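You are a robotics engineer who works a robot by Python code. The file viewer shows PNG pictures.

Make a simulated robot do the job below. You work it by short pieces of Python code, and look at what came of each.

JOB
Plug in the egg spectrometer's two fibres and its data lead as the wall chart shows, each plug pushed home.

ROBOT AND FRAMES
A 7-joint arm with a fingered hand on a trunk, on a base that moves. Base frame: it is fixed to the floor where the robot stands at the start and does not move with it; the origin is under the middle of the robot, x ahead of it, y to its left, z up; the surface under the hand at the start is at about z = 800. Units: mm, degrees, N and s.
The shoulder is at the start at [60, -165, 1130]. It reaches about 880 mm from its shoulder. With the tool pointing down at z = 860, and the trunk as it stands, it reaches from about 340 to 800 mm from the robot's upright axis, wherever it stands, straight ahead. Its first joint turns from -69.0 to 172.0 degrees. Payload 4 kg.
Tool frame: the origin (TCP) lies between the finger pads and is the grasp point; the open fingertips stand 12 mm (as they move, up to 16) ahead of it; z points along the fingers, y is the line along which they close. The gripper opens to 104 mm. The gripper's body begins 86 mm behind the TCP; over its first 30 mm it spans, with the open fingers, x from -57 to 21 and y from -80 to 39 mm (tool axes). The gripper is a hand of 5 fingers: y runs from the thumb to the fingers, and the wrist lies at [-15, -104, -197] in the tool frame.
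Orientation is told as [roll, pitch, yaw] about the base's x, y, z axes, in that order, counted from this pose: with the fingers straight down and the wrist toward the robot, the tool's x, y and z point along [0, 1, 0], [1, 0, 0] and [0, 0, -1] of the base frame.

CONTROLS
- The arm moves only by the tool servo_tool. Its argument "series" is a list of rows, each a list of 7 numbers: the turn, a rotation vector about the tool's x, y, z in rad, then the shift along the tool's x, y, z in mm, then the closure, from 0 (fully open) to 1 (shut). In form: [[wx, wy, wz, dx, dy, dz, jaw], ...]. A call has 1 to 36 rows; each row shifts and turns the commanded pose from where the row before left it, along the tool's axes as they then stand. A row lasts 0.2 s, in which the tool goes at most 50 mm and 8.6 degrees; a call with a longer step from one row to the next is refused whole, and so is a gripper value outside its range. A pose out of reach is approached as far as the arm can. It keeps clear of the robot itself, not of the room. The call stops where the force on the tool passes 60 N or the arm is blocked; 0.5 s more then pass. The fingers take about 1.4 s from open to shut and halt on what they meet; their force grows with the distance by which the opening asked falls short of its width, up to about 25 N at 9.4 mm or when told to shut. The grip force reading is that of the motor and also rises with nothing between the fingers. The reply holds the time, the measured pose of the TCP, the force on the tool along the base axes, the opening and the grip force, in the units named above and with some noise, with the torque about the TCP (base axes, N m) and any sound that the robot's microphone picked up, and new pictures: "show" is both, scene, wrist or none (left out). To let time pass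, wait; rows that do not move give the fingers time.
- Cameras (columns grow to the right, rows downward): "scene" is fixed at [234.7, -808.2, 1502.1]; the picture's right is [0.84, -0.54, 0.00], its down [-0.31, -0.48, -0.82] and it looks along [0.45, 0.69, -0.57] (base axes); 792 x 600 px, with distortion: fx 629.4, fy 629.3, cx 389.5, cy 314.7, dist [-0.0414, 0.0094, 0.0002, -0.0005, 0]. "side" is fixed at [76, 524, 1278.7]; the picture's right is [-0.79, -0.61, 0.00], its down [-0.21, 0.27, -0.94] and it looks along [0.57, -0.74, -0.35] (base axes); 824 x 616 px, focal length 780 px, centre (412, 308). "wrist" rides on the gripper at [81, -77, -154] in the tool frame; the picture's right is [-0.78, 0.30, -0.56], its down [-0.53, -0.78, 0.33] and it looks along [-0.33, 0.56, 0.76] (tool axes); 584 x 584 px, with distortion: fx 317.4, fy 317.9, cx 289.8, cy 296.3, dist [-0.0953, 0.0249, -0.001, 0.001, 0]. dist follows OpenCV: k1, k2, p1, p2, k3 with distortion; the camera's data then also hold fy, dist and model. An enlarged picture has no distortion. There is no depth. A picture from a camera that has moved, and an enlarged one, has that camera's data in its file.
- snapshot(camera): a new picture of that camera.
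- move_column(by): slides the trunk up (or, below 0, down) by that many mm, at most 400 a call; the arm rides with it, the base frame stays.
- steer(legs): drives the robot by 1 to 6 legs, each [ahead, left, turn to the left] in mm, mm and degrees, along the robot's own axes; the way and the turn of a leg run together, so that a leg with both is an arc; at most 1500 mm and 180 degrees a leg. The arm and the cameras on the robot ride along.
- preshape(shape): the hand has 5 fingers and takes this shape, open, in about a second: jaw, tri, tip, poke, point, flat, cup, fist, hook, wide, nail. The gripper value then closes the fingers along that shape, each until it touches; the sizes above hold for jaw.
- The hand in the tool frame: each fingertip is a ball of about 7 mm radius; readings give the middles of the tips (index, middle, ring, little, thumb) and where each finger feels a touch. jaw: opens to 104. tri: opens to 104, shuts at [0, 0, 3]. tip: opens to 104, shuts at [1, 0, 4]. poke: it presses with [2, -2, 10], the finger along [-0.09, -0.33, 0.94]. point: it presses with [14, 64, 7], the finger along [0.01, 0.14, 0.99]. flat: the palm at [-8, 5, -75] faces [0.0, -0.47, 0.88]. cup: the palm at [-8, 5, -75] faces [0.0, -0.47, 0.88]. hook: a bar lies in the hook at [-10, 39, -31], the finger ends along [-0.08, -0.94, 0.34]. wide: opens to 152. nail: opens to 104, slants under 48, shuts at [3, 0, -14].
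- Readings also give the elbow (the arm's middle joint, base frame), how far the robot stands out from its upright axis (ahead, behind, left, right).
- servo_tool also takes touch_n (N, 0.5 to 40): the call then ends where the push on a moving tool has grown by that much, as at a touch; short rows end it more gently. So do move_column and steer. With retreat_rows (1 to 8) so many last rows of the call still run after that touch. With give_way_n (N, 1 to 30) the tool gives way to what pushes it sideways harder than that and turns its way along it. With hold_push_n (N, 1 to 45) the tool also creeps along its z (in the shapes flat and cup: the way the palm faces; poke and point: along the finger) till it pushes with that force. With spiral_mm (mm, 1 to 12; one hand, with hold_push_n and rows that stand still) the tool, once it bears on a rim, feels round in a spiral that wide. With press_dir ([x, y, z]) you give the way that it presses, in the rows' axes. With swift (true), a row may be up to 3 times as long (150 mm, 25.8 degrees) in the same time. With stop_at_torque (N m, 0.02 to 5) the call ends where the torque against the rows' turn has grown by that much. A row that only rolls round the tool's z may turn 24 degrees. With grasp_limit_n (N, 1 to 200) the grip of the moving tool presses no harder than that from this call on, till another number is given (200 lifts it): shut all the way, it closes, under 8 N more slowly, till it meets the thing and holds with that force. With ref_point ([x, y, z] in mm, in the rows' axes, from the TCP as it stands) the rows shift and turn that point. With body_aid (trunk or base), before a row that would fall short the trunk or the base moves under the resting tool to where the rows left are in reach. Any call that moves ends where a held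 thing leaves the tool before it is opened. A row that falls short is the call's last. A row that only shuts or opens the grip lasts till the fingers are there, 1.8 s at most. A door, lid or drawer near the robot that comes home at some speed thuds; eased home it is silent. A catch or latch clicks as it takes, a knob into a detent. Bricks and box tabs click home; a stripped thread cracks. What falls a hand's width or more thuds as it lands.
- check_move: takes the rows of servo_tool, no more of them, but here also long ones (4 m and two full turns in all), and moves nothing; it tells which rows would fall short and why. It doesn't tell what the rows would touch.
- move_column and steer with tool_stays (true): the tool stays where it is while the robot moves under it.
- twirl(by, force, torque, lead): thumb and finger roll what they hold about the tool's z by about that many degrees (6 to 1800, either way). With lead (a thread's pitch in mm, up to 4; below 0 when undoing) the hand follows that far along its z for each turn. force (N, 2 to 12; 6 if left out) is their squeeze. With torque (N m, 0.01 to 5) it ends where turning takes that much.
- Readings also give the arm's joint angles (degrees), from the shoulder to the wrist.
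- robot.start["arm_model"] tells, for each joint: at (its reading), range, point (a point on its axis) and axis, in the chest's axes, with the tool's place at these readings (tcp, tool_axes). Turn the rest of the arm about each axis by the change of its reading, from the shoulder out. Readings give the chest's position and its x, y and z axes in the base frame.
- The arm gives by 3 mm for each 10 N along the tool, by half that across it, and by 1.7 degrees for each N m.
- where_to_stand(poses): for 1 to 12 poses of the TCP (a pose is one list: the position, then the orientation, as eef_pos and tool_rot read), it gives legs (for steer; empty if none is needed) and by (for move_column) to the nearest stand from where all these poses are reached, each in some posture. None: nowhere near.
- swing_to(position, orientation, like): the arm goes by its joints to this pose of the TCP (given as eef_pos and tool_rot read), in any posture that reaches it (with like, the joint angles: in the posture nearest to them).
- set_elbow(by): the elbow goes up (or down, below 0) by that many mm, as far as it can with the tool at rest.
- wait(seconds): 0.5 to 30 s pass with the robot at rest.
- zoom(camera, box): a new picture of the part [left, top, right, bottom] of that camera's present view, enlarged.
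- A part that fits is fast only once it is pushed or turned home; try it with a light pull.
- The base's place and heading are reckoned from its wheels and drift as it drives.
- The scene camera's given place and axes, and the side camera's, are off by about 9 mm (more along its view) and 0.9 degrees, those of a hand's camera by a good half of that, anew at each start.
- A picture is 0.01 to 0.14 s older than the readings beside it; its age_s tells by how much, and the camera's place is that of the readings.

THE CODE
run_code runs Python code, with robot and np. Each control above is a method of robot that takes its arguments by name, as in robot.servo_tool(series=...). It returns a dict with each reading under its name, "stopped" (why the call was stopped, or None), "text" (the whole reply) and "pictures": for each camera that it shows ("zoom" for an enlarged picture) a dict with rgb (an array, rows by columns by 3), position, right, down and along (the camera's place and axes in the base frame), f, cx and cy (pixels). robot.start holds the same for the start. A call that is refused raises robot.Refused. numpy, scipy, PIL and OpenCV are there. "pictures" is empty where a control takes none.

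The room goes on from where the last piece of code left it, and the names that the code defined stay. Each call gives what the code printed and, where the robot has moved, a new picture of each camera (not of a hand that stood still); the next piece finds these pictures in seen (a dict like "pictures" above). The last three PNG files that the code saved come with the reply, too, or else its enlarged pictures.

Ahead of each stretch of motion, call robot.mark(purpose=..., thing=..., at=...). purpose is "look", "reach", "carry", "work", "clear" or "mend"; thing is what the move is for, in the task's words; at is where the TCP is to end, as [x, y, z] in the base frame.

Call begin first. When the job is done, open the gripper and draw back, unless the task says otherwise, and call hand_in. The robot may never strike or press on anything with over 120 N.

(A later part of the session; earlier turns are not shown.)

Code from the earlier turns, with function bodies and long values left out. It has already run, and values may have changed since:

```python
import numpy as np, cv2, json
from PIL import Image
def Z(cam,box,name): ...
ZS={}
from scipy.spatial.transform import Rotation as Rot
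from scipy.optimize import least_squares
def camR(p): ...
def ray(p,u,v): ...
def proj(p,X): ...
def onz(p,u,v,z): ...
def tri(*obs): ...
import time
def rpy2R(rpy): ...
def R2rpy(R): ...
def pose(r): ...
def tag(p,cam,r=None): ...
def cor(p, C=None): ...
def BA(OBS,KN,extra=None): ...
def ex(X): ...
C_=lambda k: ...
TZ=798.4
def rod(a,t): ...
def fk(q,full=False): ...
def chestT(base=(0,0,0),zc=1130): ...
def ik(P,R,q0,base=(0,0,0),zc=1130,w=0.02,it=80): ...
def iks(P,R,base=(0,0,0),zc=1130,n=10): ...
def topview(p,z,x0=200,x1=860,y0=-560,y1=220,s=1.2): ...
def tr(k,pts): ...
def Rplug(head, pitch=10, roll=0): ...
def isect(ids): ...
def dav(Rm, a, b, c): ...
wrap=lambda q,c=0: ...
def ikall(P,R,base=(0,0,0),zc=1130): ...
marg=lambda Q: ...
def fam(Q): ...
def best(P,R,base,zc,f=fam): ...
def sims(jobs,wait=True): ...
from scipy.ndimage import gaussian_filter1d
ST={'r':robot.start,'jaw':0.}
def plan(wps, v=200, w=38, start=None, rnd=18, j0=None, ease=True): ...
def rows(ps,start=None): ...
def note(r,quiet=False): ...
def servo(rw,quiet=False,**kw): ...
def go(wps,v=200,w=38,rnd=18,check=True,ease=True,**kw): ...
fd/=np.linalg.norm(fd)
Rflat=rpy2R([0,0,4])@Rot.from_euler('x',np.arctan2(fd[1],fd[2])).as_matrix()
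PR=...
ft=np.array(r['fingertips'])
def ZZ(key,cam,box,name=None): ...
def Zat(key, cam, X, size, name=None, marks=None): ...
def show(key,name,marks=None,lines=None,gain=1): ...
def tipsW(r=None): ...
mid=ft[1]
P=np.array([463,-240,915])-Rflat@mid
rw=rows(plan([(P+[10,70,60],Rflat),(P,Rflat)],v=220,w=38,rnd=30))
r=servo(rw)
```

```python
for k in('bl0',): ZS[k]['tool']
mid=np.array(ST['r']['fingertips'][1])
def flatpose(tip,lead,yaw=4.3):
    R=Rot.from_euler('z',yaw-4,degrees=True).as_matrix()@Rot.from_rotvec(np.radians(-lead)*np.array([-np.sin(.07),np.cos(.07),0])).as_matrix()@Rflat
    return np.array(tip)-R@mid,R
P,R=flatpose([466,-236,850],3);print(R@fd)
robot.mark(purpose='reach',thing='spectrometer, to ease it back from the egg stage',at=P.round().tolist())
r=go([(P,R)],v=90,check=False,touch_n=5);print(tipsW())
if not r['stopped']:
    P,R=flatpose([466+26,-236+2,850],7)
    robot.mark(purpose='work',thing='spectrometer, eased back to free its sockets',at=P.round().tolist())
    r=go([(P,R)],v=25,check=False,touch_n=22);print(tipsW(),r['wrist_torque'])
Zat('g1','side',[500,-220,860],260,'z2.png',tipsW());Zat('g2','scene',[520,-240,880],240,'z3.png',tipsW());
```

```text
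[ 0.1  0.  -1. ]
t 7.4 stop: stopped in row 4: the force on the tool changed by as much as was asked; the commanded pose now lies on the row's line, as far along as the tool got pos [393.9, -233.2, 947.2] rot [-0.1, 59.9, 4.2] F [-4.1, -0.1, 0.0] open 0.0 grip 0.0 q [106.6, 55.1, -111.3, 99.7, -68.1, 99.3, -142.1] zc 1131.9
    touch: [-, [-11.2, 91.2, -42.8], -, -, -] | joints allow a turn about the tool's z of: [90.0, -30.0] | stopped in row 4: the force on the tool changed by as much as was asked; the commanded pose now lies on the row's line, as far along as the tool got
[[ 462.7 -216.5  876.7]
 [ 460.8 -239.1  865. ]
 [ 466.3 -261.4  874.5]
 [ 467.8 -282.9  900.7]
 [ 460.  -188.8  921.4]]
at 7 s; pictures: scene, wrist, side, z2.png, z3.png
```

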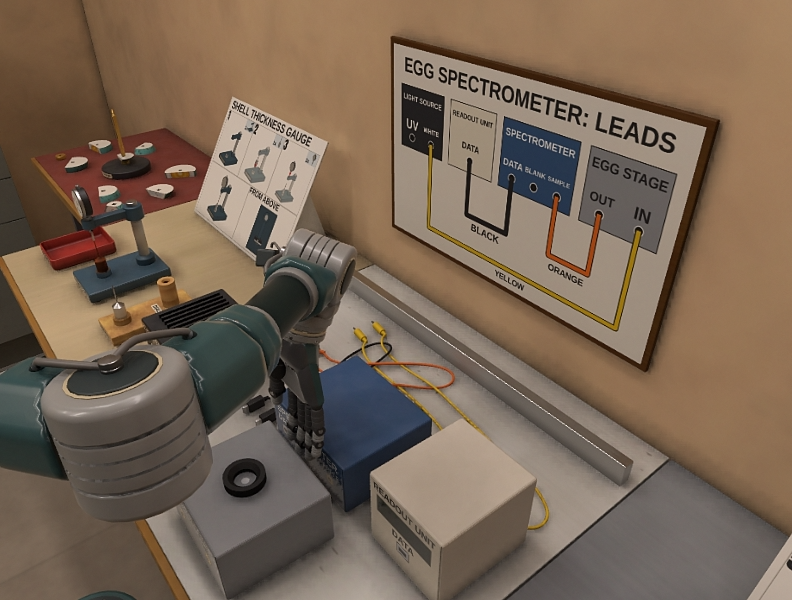

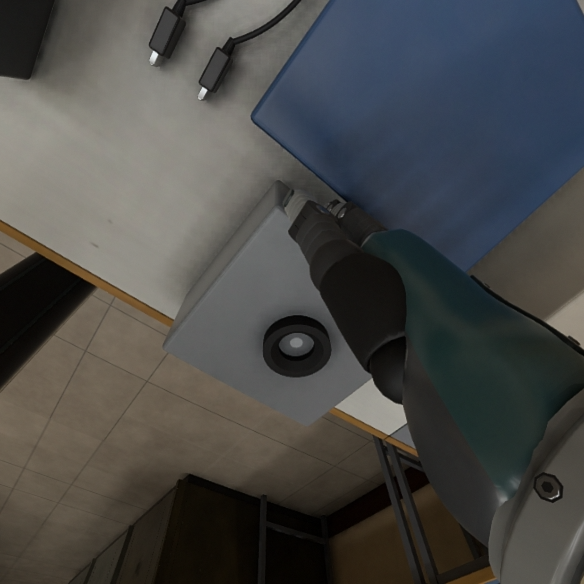

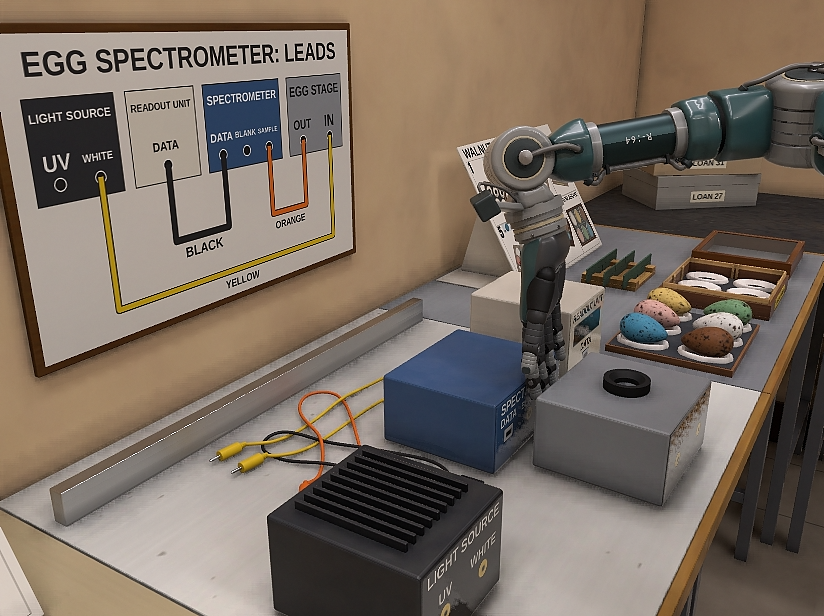

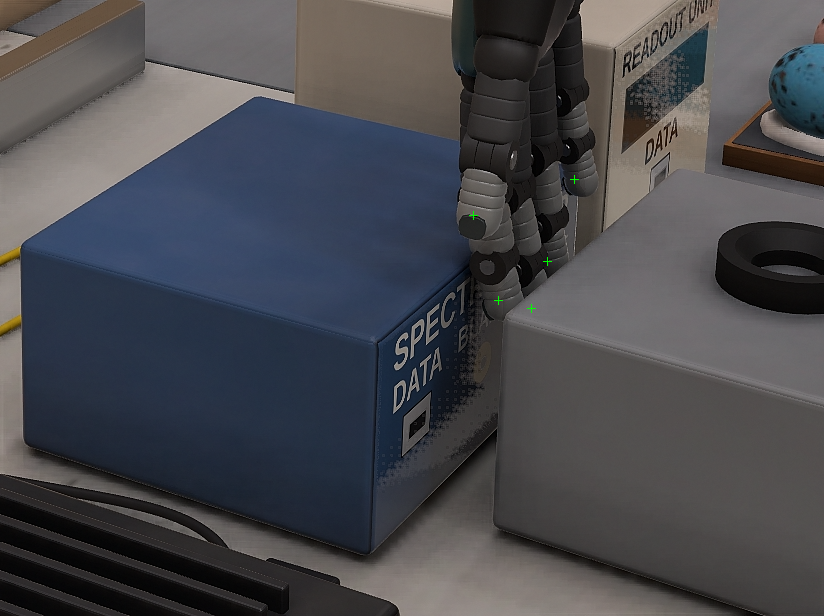

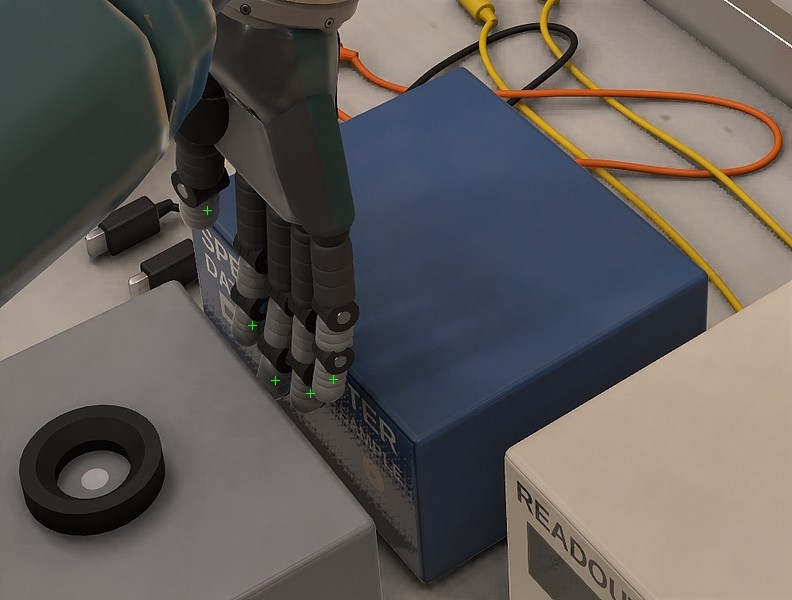

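```python
P1,R1=flatpose([467,-238,855],16);P2,R2=flatpose([492,-236,851],19)
robot.mark(purpose='work',thing='spectrometer, eased back to free its sockets',at=P2.round().tolist())
r=go([(P1,R1),(P2,R2)],v=25,w=15,rnd=4,check=False,touch_n=20);print(tipsW(),r['wrist_torque'])
Zat('g1','side',[500,-220,860],260,'z2.png',tipsW());Zat('g2','scene',[520,-240,880],240,'z3.png',tipsW());
```

```text
t 10.6 stop: stopped in row 13: the force on the tool changed by as much as was asked; the commanded pose now lies on the row's line, as far along as the tool got pos [381.8, -232.6, 909.0] rot [-0.1, 44.3, 3.9] F [-17.1, -1.5, 4.1] open 0.0 grip 0.1 q [105.3, 63.9, -110.4, 113.7, -81.5, 86.9, -136.2] zc 1132.8
    touch: [-, [-9.9, 90.7, -44.0], -, -, -] | joints allow a turn about the tool's z of: [120.0, -30.0] | stopped in row 13: the force on the tool changed by as much as was asked; the commanded pose now lies on the row's line, as far along as the tool got
[[ 468.2 -216.   859.4]
 [ 468.2 -237.5  847.7]
 [ 465.9 -259.1  857.3]
 [ 465.4 -282.   883. ]
 [ 452.5 -188.2  902.8]] [-0.1, 0.15, -0.15]
at 11 s; pictures: scene, wrist, side, z2.png, z3.png
```

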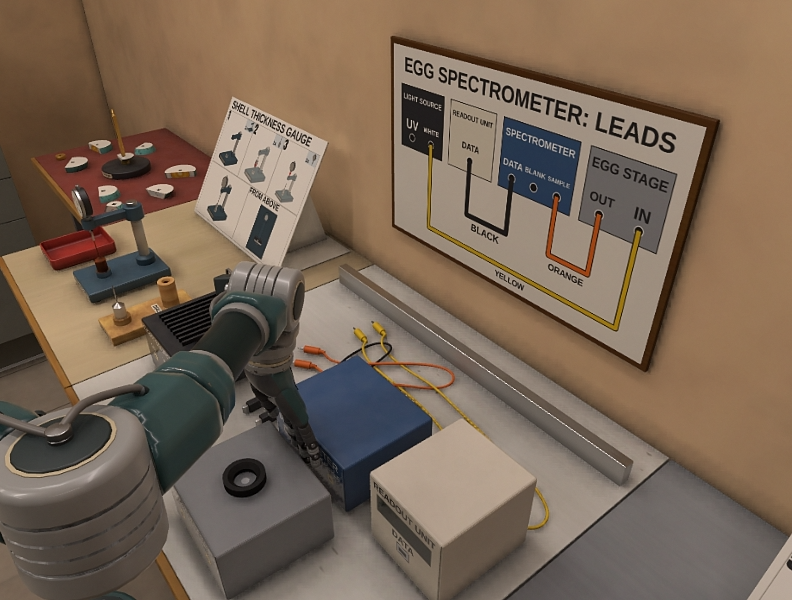

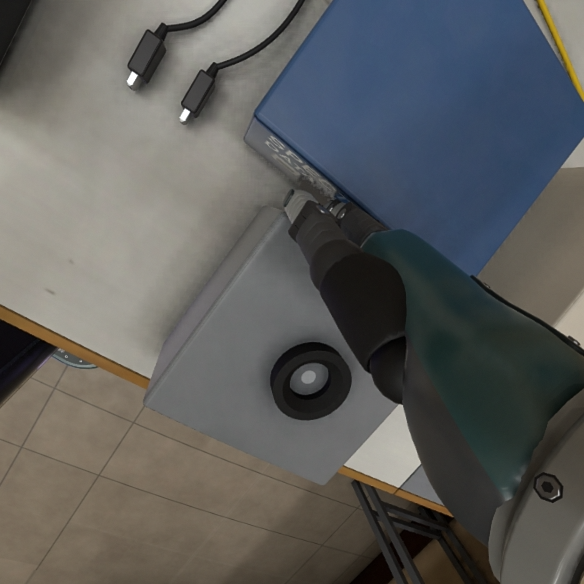

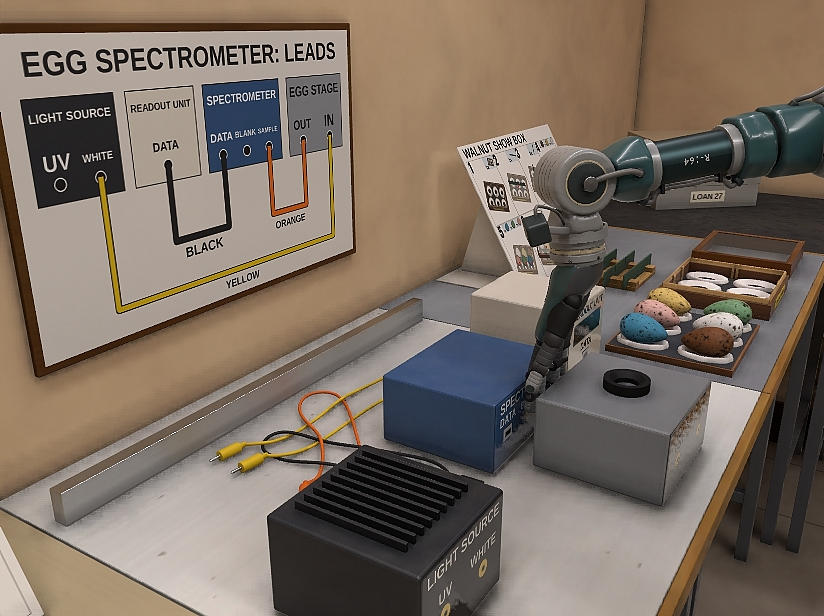

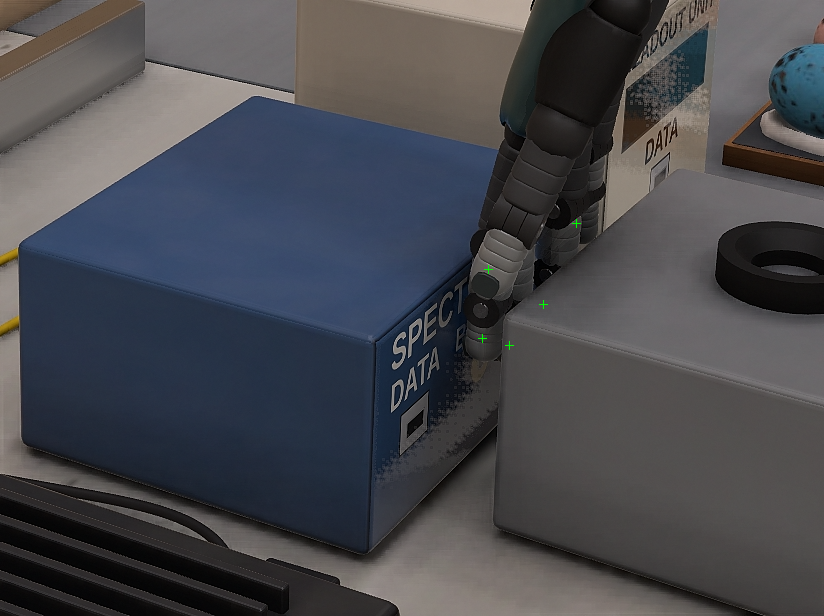

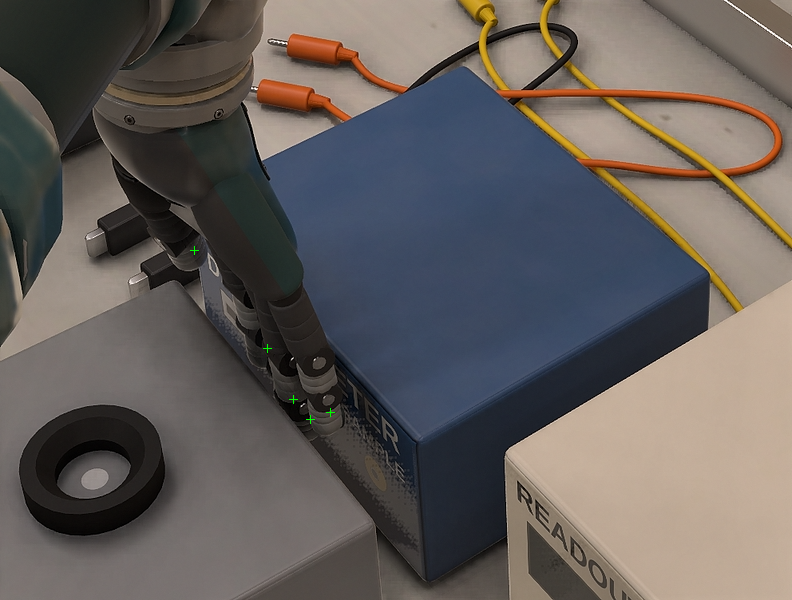

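```python
hv=lambda h:np.array([np.cos(np.radians(h)),np.sin(np.radians(h)),0])
P,R=pose(ST['r']);P2=P+39*hv(5.5)
robot.mark(purpose='work',thing='spectrometer, eased back to free its sockets',at=P2.round().tolist())
r=go([(P2,R)],v=25,check=False,touch_n=18);print(tipsW(),r['wrist_torque'])
Zat('g1','side',[540,-220,860],260,'z2.png',tipsW());Zat('g2','scene',[560,-240,880],240,'z3.png',tipsW());
```

```text
t 12.5 stop: stopped in row 7: the force on the tool changed by as much as was asked; the commanded pose now lies on the row's line, as far along as the tool got pos [397.4, -232.4, 906.6] rot [-0.8, 45.6, 2.8] F [-10.5, -2.0, 1.1] open 0.0 grip 0.1 q [104.0, 61.7, -109.7, 110.1, -80.8, 87.7, -136.7] zc 1132.6
    touch: [-, [-8.8, 113.2, -30.0], -, -, -] | joints allow a turn about the tool's z of: [120.0, -30.0] | stopped in row 7: the force on the tool changed by as much as was asked; the commanded pose now lies on the row's line, as far along as the tool got
[[ 482.7 -215.6  855.4]
 [ 491.5 -239.2  845.2]
 [ 479.5 -259.6  853.9]
 [ 479.8 -282.9  879.3]
 [ 468.4 -188.8  898.4]] [-0.15, 0.51, -0.28]
at 13 s; pictures: scene, wrist, side, z2.png, z3.png
```

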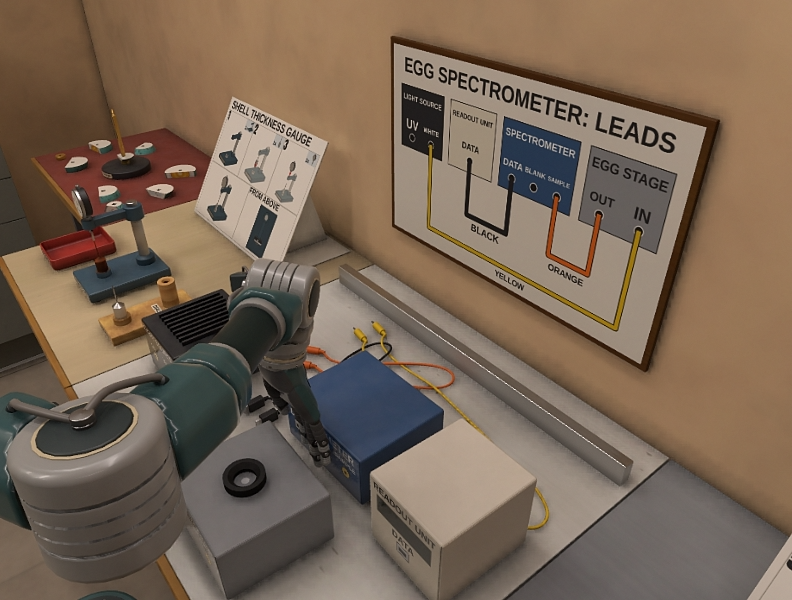

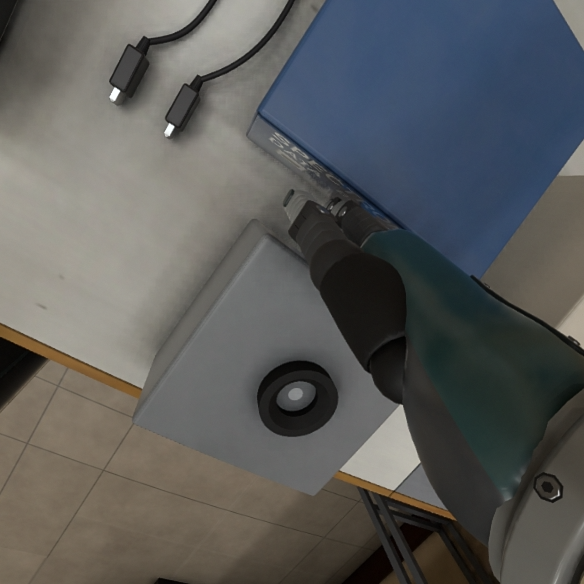

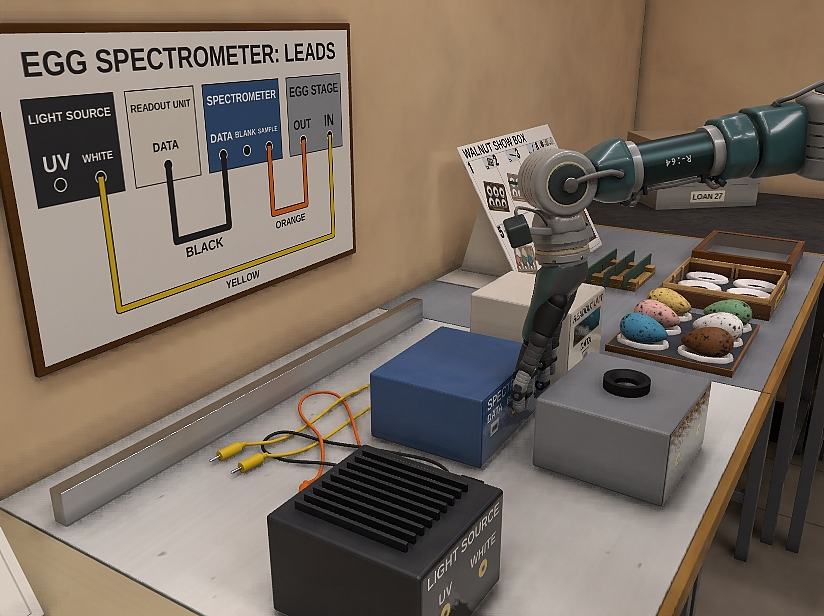

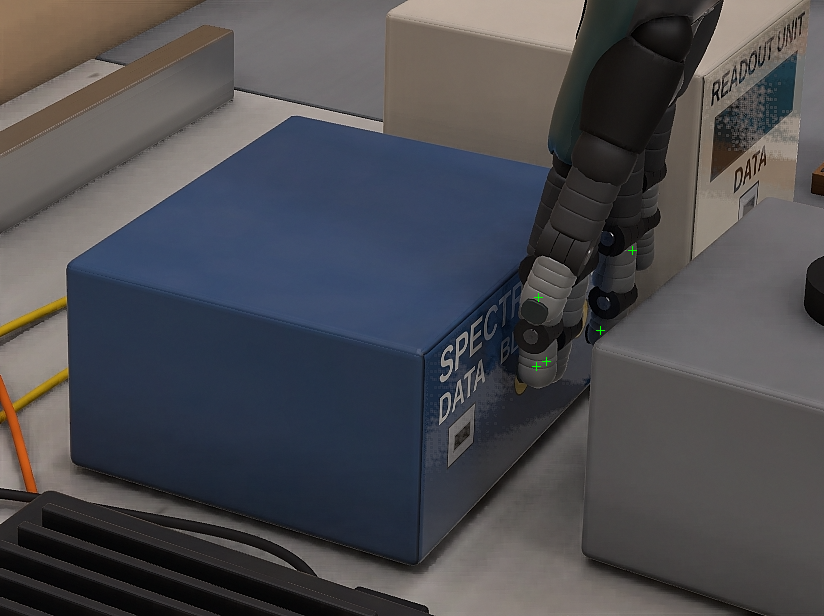

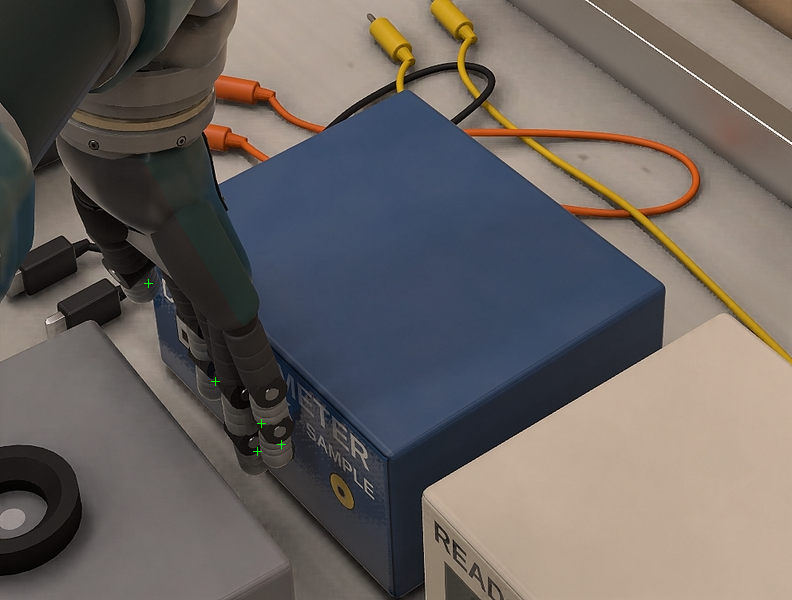

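```python
from scipy.ndimage import map_coordinates
BX={'stage':dict(c=[373.5,-268.5],yaw=3.3,d=[150,160],top=888.6),'spec':dict(c=[551,-224],yaw=4.6,d=[150,180],top=888.6),
    'read':dict(c=[574,-426],yaw=4.6,d=[150,130],top=924.5),'light':dict(c=[440,88],yaw=4.5,d=[150,140],top=899)}
RB=2.5
def boxedges(b,cam,vert=True):
    # silhouette edges (top and upright) of the rounded box as seen from cam: list of (A,B,outward normal)
    a=np.radians(b['yaw']);ex=np.array([np.cos(a),np.sin(a),0]);ey=np.array([-ex[1],ex[0],0]);ez=np.array([0,0,1.])
    h=np.array([b['d'][0]/2-RB,b['d'][1]/2-RB]);c=np.r_[b['c'],0];zt=b['top']-RB;out=[];o=cam['position']
    E=[]
    for s in(1,-1):
        E.append((c+s*h[0]*ex-h[1]*ey+zt*ez,c+s*h[0]*ex+h[1]*ey+zt*ez,s*ex,ez))
        E.append((c+s*h[1]*ey-h[0]*ex+zt*ez,c+s*h[1]*ey+h[0]*ex+zt*ez,s*ey,ez))
        for t in(1,-1):
            q=c+s*h[0]*ex+t*h[1]*ey;E.append((q+(TZ+6)*ez,q+zt*ez,s*ex,t*ey))
    for A,B,n1,n2 in E:
        v=o-A
        if (v@n1)*(v@n2)<0:
            n=np.cross(B-A,v);n/=np.linalg.norm(n);n*=np.sign(n@(n1+n2));out.append((A+RB*n,B+RB*n,n))
    return out
def findedges(b,key,rng=8,n=30):
    p=ZS[key];cam=cor(p);im=cv2.GaussianBlur(p['rgb'].astype('float32'),(0,0),1.0);H,W=im.shape[:2];obs=[]
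    for ei,(A,B,nn) in enumerate(boxedges(b,cam)):
        for t in np.linspace(.06,.94,n):
            X=A+t*(B-A)
            if (X-cam['position'])@cam['along']<30: continue
            u=proj(cam,[X,X+(B-A)*.01]);d=u[1]-u[0];d/=np.linalg.norm(d);m=np.array([-d[1],d[0]])
            if not(rng+3<u[0,0]<W-rng-3 and rng+3<u[0,1]<H-rng-3): continue
            s=np.arange(-rng,rng+.01,.25);pr=0
            for k in(-2,0,2):
                q=u[0]+s[:,None]*m+k*d;pr=pr+np.array([map_coordinates(im[...,c],[q[:,1],q[:,0]],order=1) for c in range(3)])/3
            g=np.linalg.norm(np.gradient(pr,axis=1),axis=0)*4;g=gaussian_filter1d(g,2);i=g.argmax()
            if g[i]>5 and 2<i<len(s)-3: obs.append((key,ei,t,u[0]+s[i]*m,m))
    return obs
def edgeres(b,obs,C=None):
    out=[];cache={}
    for key,ei,t,uv,m in obs:
        if key not in cache: cam=cor(ZS[key],C);cache[key]=(cam,boxedges(b,cam))
        cam,E=cache[key]
        if ei>=len(E): out.append(0);continue
        A,B,_=E[ei];X=A+t*(B-A);out.append((proj(cam,X)[0]-uv)@m*((X-cam['position'])@cam['along'])/cam['f'])
    return np.array(out)
def fitbox(b,keys,dims=False,rngs=(12,6,4),top=False):
    b=dict(b)
    def mk(x):
        q=dict(b);q['c']=x[:2];q['yaw']=x[2]
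        if dims: q['d']=x[3:5];q['top']=x[5]
        elif top: q['top']=x[3]
        return q
    for rng in rngs:
        obs=sum([findedges(b,k,rng) for k in keys],[])
        x0=np.r_[b['c'],b['yaw'],*((b['d'],b['top']) if dims else (b['top'],) if top else ())]
        s=least_squares(lambda x:np.r_[edgeres(mk(x),obs),(x-x0)*.02],x0,loss='cauchy',f_scale=.3);b=mk(s.x)
    r=edgeres(b,obs);b['n']=(len(r),int((abs(r)<.4).sum()));b['obs']=[o for o,x in zip(obs,r) if abs(x)<.6];return b
def pb(n,b): print(n,'c',np.round(b['c'],1),'yaw %.2f'%b['yaw'],'d',np.round(b['d'],1),'top %.1f'%b['top'],b.get('n'))
def outline(b,key): return [np.array([A,B]) for A,B,_ in boxedges(b,cor(ZS[key]))]
B0={}
for n,keys in dict(stage='efijlg',spec='efgis',read='efh').items():
    B0[n]=fitbox(BX[n],keys,dims=True);pb(n,B0[n])
b=dict(B0['spec']);b['c']=b['c']+np.array([23,2]);b1=fitbox(b,['g1','g2'],rngs=(16,8,4));pb('spec now',b1);print(b1['c']-B0['spec']['c'])
show('g2','z1.png',lines=outline(b1,'g2'));show('f','z2.png',lines=sum([outline(B0[n],'f') for n in B0],[]))
```

```text
stage c [ 373.  -268.1] yaw 3.15 d [150.8 159.9] top 889.9 (366, 322)
spec c [ 550.7 -223.4] yaw 4.56 d [152.5 177.8] top 890.3 (205, 172)
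read c [ 574.3 -425.1] yaw 4.42 d [150.2 131.4] top 923.0 (181, 177)
spec now c [ 571.1 -221.9] yaw 5.64 d [152.5 177.8] top 890.3 (167, 97)
[20.5  1.5]
at 13 s; pictures: z1.png, z2.png
```

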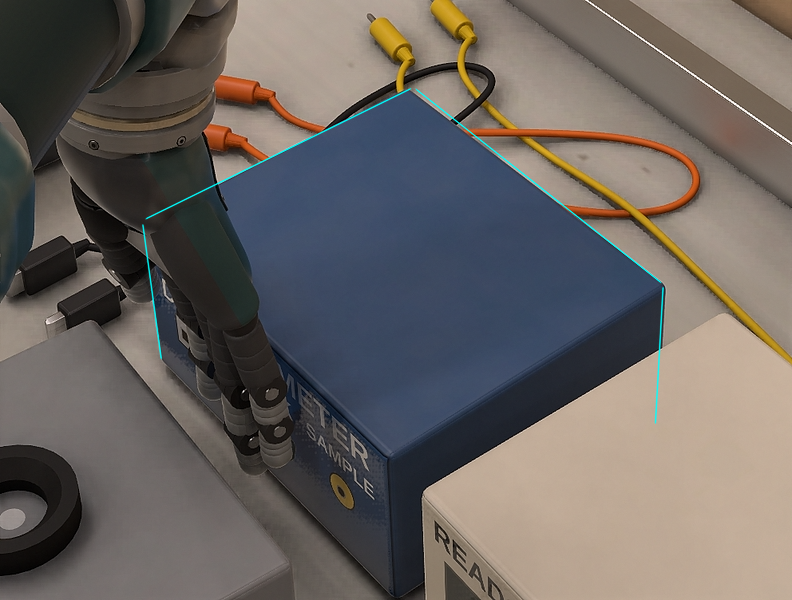

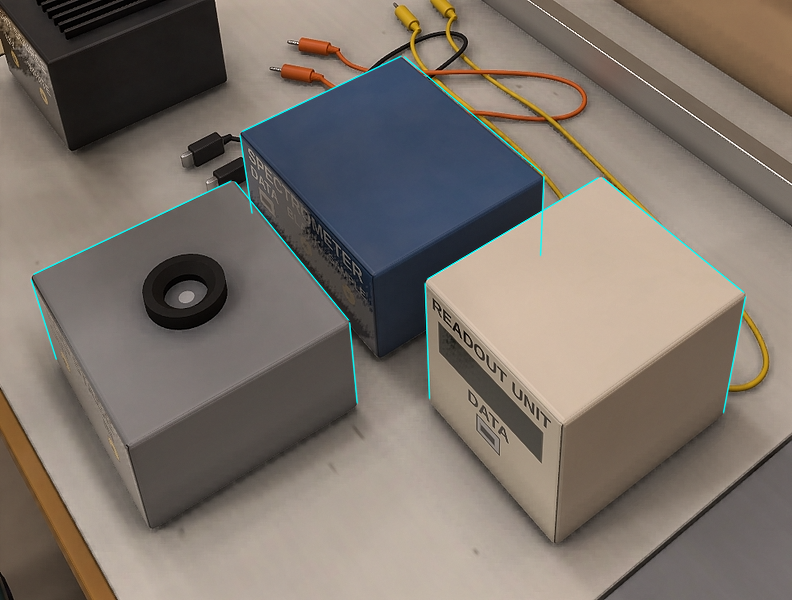

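```python
for n,d_,keys in (('stage',[150,160],'efijlg'),('spec',[150,180],'efgis'),('read',[150,130],'efh')):
    b=dict(B0[n]);b['d']=d_;B0[n]=fitbox(b,keys,top=True);pb(n,B0[n])
P,R=pose(ST['r']);R2=flatpose([0,0,0],18)[1];P2=P+19*hv(6)+[0,0,1]
robot.mark(purpose='work',thing='spectrometer, eased back to free its sockets',at=P2.round().tolist())
r=go([(P2,R)],v=25,check=False,touch_n=28);print(tipsW(),r['wrist_torque'])
Zat('g1','side',[560,-220,860],260);Zat('g2','scene',[580,-240,880],240)
b=dict(B0['spec']);b['c']=b['c']+np.array([39,3]);b['yaw']=6.5;b1=fitbox(b,['g1','g2'],rngs=(20,10,6,4));pb('spec now',b1);print(b1['c']-B0['spec']['c'])
show('g2','z1.png',tipsW(),lines=outline(b1,'g2'));show('g1','z2.png',tipsW(),lines=outline(b1,'g1'))
```

```text
stage c [ 373.1 -268.5] yaw 2.92 d [150 160] top 890.1 (365, 261)
spec c [ 550.  -223.8] yaw 4.65 d [150 180] top 889.7 (194, 150)
read c [ 574.1 -424.7] yaw 4.10 d [150 130] top 923.5 (183, 152)
t 14.0 stop: None pos [410.6, -231.3, 907.6] rot [0.0, 45.5, 3.5] F [-17.4, -3.3, 0.6] open 0.0 grip 0.0 q [103.4, 59.7, -108.9, 106.8, -80.2, 87.7, -138.5] zc 1131.1
    touch: [-, [-9.5, 88.6, -49.5], -, -, -] | joints allow a turn about the tool's z of: [110.0, -30.0]
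[[ 495.2 -214.5  856.3]
 [ 498.  -235.7  846.6]
 [ 492.8 -257.8  854.7]
 [ 493.2 -281.4  879.9]
 [ 481.5 -187.5  899.9]] [-0.1, 0.4, -0.35]
spec now c [ 582.6 -219.5] yaw 6.51 d [150 180] top 889.7 (178, 135)
[32.6  4.3]
at 14 s; pictures: scene, wrist, side, z1.png, z2.png
```

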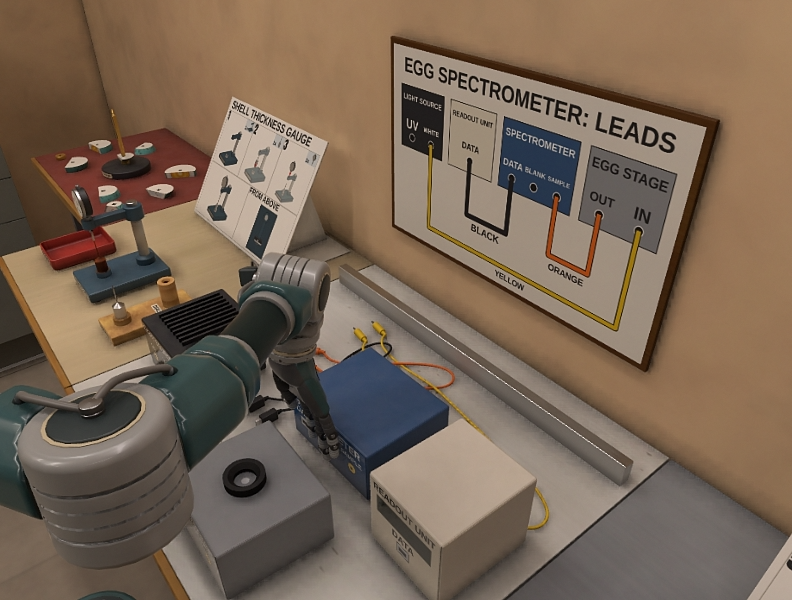

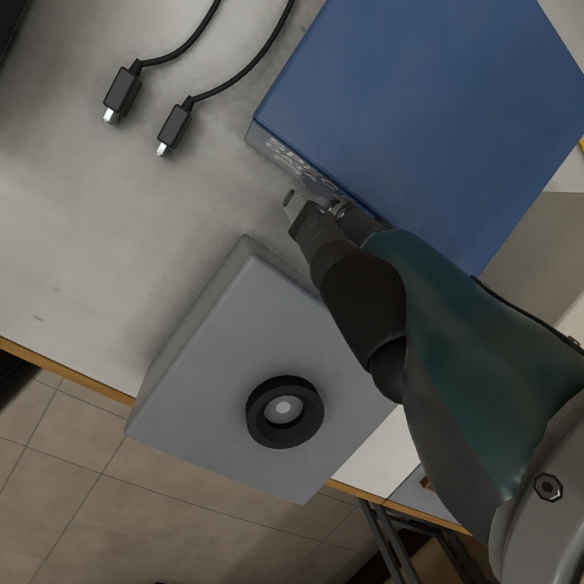

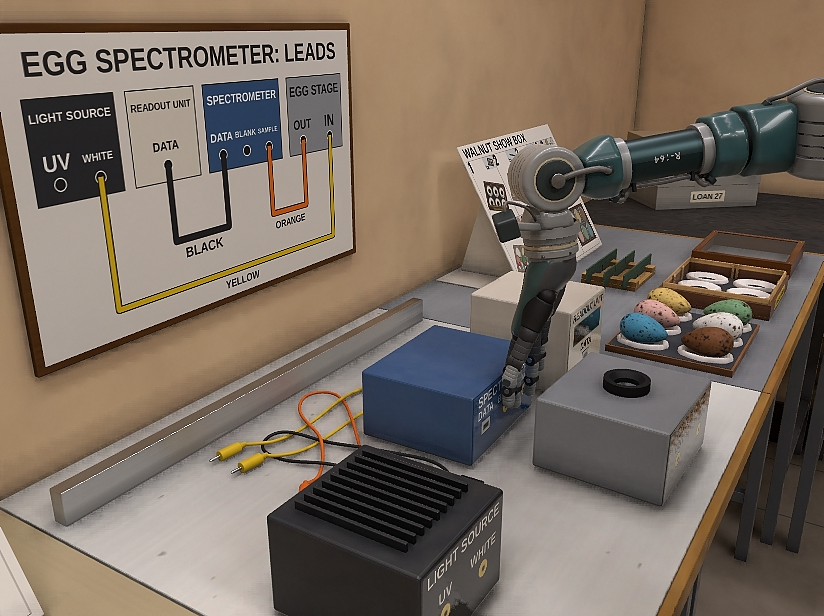

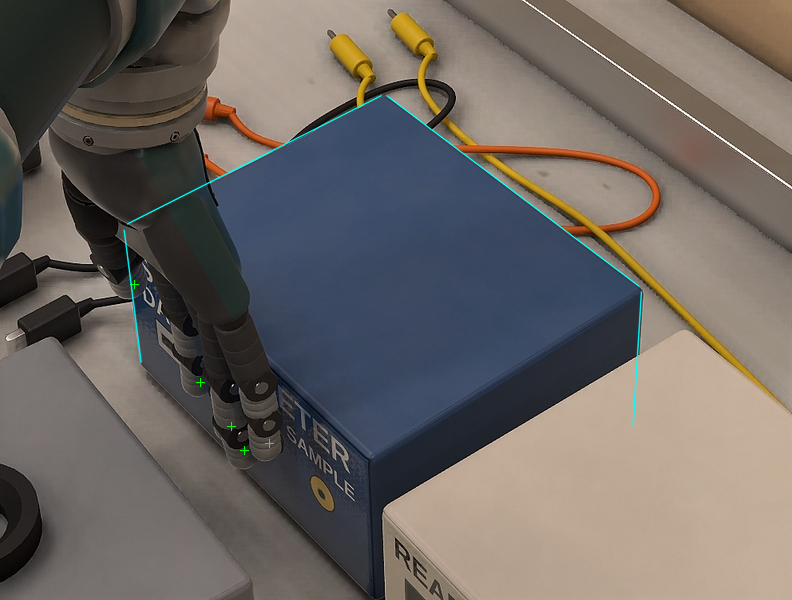

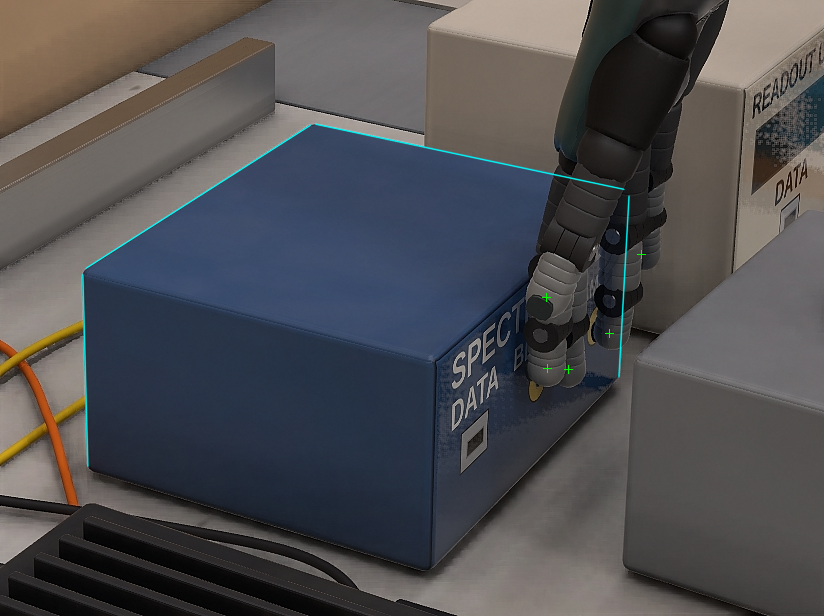

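```python
P,R=pose(ST['r']);P2=P+9*hv(6)
robot.mark(purpose='work',thing='spectrometer, eased back to free its sockets',at=P2.round().tolist())
r=go([(P2,R)],v=25,check=False,touch_n=28)
P1,R1=flatpose([468,-266,848],0,3.5);P2,R2=flatpose([420,-268.5,848],0,3.5)
robot.mark(purpose='reach',thing='egg stage, to ease it away from the spectrometer',at=P1.round().tolist())
r=go([(P1,R1)],v=80,w=30,check=False);print(tipsW())
robot.mark(purpose='work',thing='egg stage, eased away from the spectrometer',at=P2.round().tolist())
r=go([(P2,R2)],v=25,check=False,touch_n=35);print(tipsW(),r['wrist_torque'])
Zat('g1','side',[470,-240,860],400);Zat('g2','scene',[470,-240,880],330)
b=dict(b1);b['c']=b['c']+np.array([9,1]);b1=fitbox(b,['g1','g2'],rngs=(12,6,4));pb('spec now',b1);print(b1['c']-B0['spec']['c'])
b=dict(B0['stage']);b['c']=b['c']+np.array([-25,-1]);b2=fitbox(b,['g1','g2'],rngs=(20,12,6,4));pb('stage now',b2);print(b2['c']-B0['stage']['c'])
show('g2','z1.png',tipsW(),lines=outline(b1,'g2')+outline(b2,'g2'));show('g1','z2.png',tipsW(),lines=outline(b1,'g1')+outline(b2,'g1'))
```

```text
t 15.1 stop: None pos [418.0, -228.8, 908.6] rot [0.0, 45.3, 3.6] F [-17.8, -2.7, 0.3] open 96.2 grip 0.0 q [103.1, 58.5, -108.6, 105.0, -80.0, 87.6, -139.2] zc 1132.4
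    touch: [-, [-9.6, 87.3, -48.8], -, -, -] | joints allow a turn about the tool's z of: [110.0, -30.0]
t 17.6 stop: None pos [410.6, -259.0, 931.7] rot [0.0, 60.7, 4.0] F [-0.2, 0.4, 0.5] open 0.0 grip 0.1 q [102.4, 55.7, -108.9, 94.1, -71.1, 100.8, -147.0] zc 1133.4
    joints allow a turn about the tool's z of: [80.0, -20.0]
[[ 478.2 -242.5  859.4]
 [ 472.1 -264.4  850.1]
 [ 476.6 -286.3  858.4]
 [ 483.6 -309.   884.2]
 [ 476.6 -214.9  905. ]]
t 20.7 stop: None pos [364.6, -262.1, 932.5] rot [-0.4, 58.9, 3.6] F [20.0, 0.4, -2.9] open 0.0 grip 0.1 q [105.5, 64.0, -109.9, 107.4, -72.4, 99.6, -141.7] zc 1129.1
    touch: [[12.1, 96.7, -24.3], [-10.1, 105.0, -17.5], [-33.4, 96.3, -21.7], [-55.3, 74.2, -33.8], -] | joints allow a turn about the tool's z of: [90.0, -30.0]
[[ 439.1 -245.6  863.1]
 [ 440.8 -267.8  851.3]
 [ 441.3 -290.1  862. ]
 [ 440.  -312.2  886.9]
 [ 431.4 -218.1  907.8]] [-0.03, -1.07, 0.24]
spec now c [ 590.3 -218.9] yaw 6.55 d [150 180] top 889.7 (189, 156)
[40.3  4.9]
stage now c [ 348.4 -268.5] yaw 0.38 d [150 160] top 890.1 (158, 134)
[-24.7   0. ]
at 21 s; pictures: scene, wrist, side, z1.png, z2.png
```

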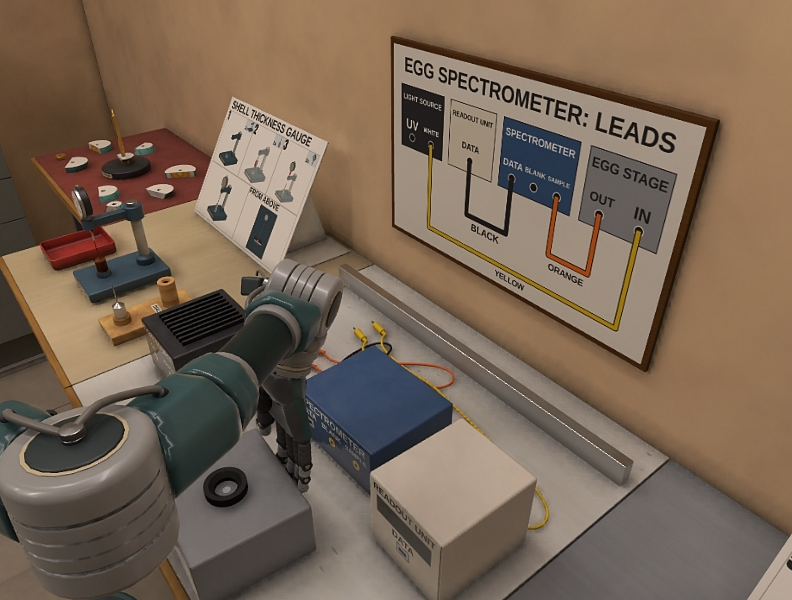

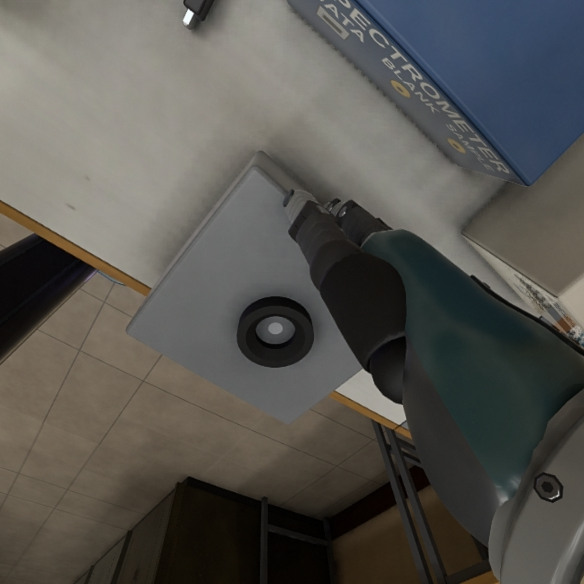

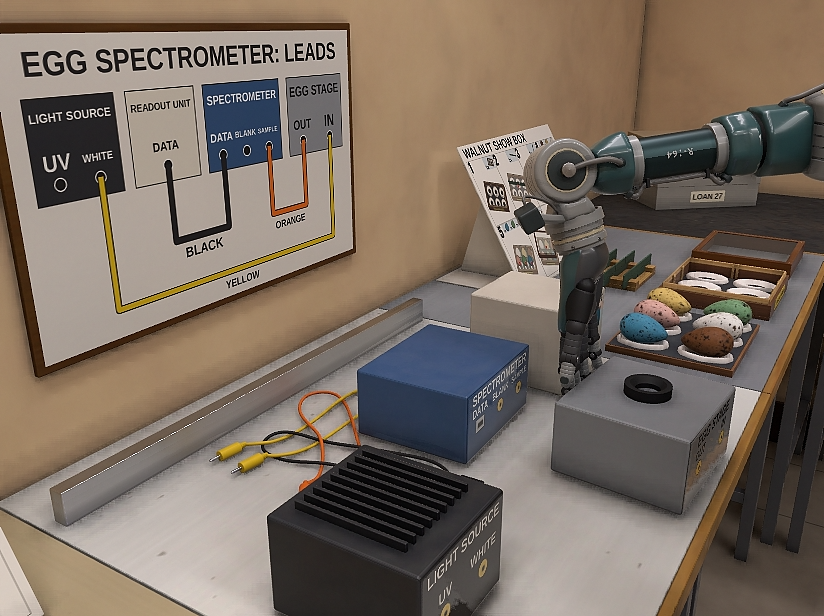

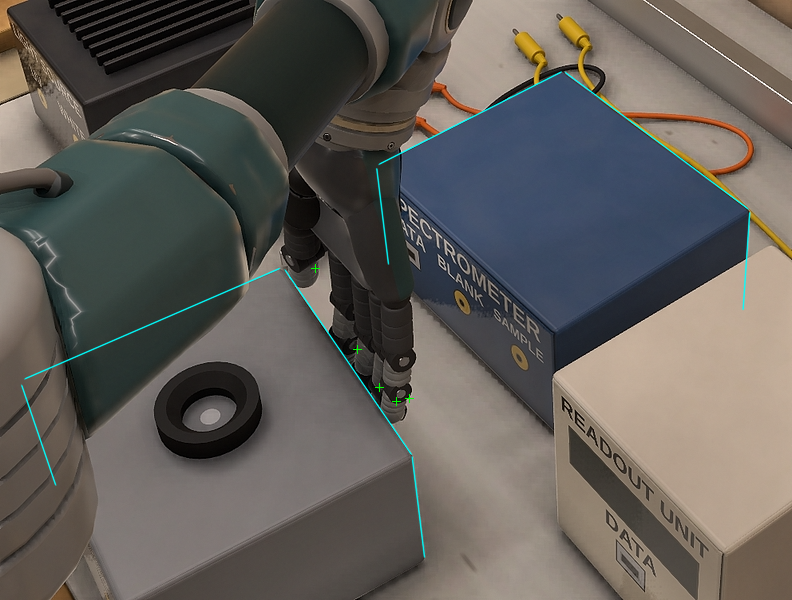

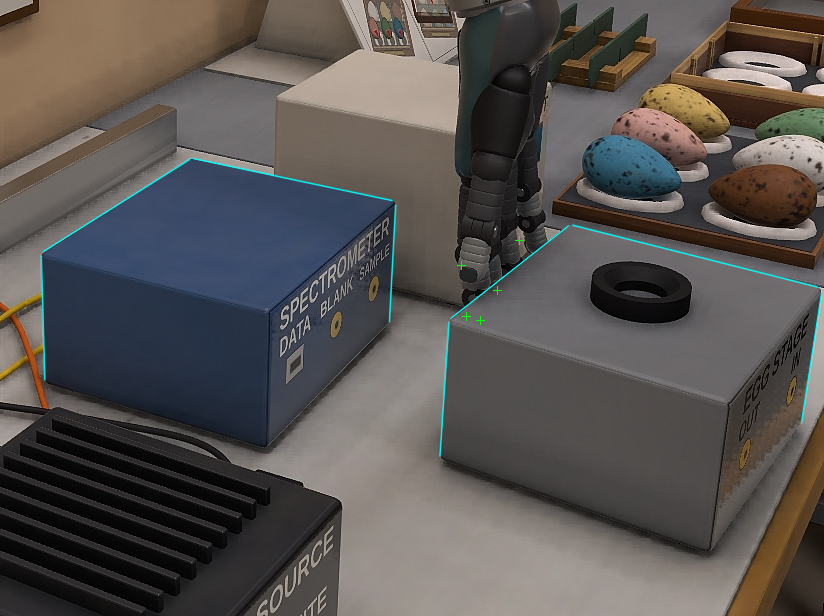

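```python
P,R=pose(ST['r']);P2=P+10.5*hv(182)
robot.mark(purpose='work',thing='egg stage, eased away from the spectrometer',at=P2.round().tolist())
r=go([(P2,R)],v=25,check=False,touch_n=25)
P,R=pose(ST['r']);P2=P+[45,25,95]
robot.mark(purpose='clear',thing='egg stage',at=P2.round().tolist())
r=go([(P+[22,0,4],R),(P+[30,5,50],R),(P2,rpy2R([0,52,4]))],v=160,rnd=8,check=False);print(tipsW(),r['robot x, y, heading'])
Zat('g1','side',[470,-240,860],420);Zat('g2','scene',[470,-240,880],330)
b1=fitbox(b1,['g1','g2'],rngs=(6,4));pb('spec now',b1);print(b1['c']-B0['spec']['c'])
b=dict(b2);b['c']=b['c']+np.array([-10,0]);b2=fitbox(b,['g1','g2'],rngs=(12,6,4));pb('stage now',b2);print(b2['c']-B0['stage']['c'])
show('g1','z2.png',tipsW(),lines=outline(b1,'g1')+outline(b2,'g1'))
BN=dict(B0);BN['spec']=b1;BN['stage']=b2
```

```text
t 22.5 stop: None pos [350.9, -262.4, 932.6] rot [-0.4, 58.9, 3.3] F [19.4, 0.4, -0.8] open 0.0 grip 0.1 q [105.7, 65.5, -109.7, 109.6, -72.5, 99.8, -140.6] zc 1129.9
    touch: [[11.8, 94.8, -21.8], [-9.3, 103.4, -15.2], [-32.0, 95.3, -19.5], [-54.0, 72.0, -31.2], -] | joints allow a turn about the tool's z of: [90.0, -30.0]
t 24.6 stop: None pos [392.7, -241.0, 1025.5] rot [0.1, 55.0, 3.9] F [-0.1, -0.1, -1.0] open 0.0 grip 0.1 q [114.2, 58.1, -105.6, 101.5, -65.4, 106.6, -139.9] zc 1130.9
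    joints allow a turn about the tool's z of: [80.0, -40.0]
[[ 467.  -223.6  960.5]
 [ 469.7 -245.6  949.8]
 [ 470.3 -267.6  958.9]
 [ 465.1 -289.7  983.6]
 [ 461.1 -196.9 1005.8]] [-1.0, 2.4, 0.1]
spec now c [ 590.2 -218.8] yaw 6.67 d [150 180] top 889.7 (206, 154)
[40.2  5. ]
stage now c [ 341.2 -268.8] yaw 0.13 d [150 160] top 890.1 (190, 155)
[-31.9  -0.3]
at 25 s; pictures: scene, wrist, side, z2.png
```

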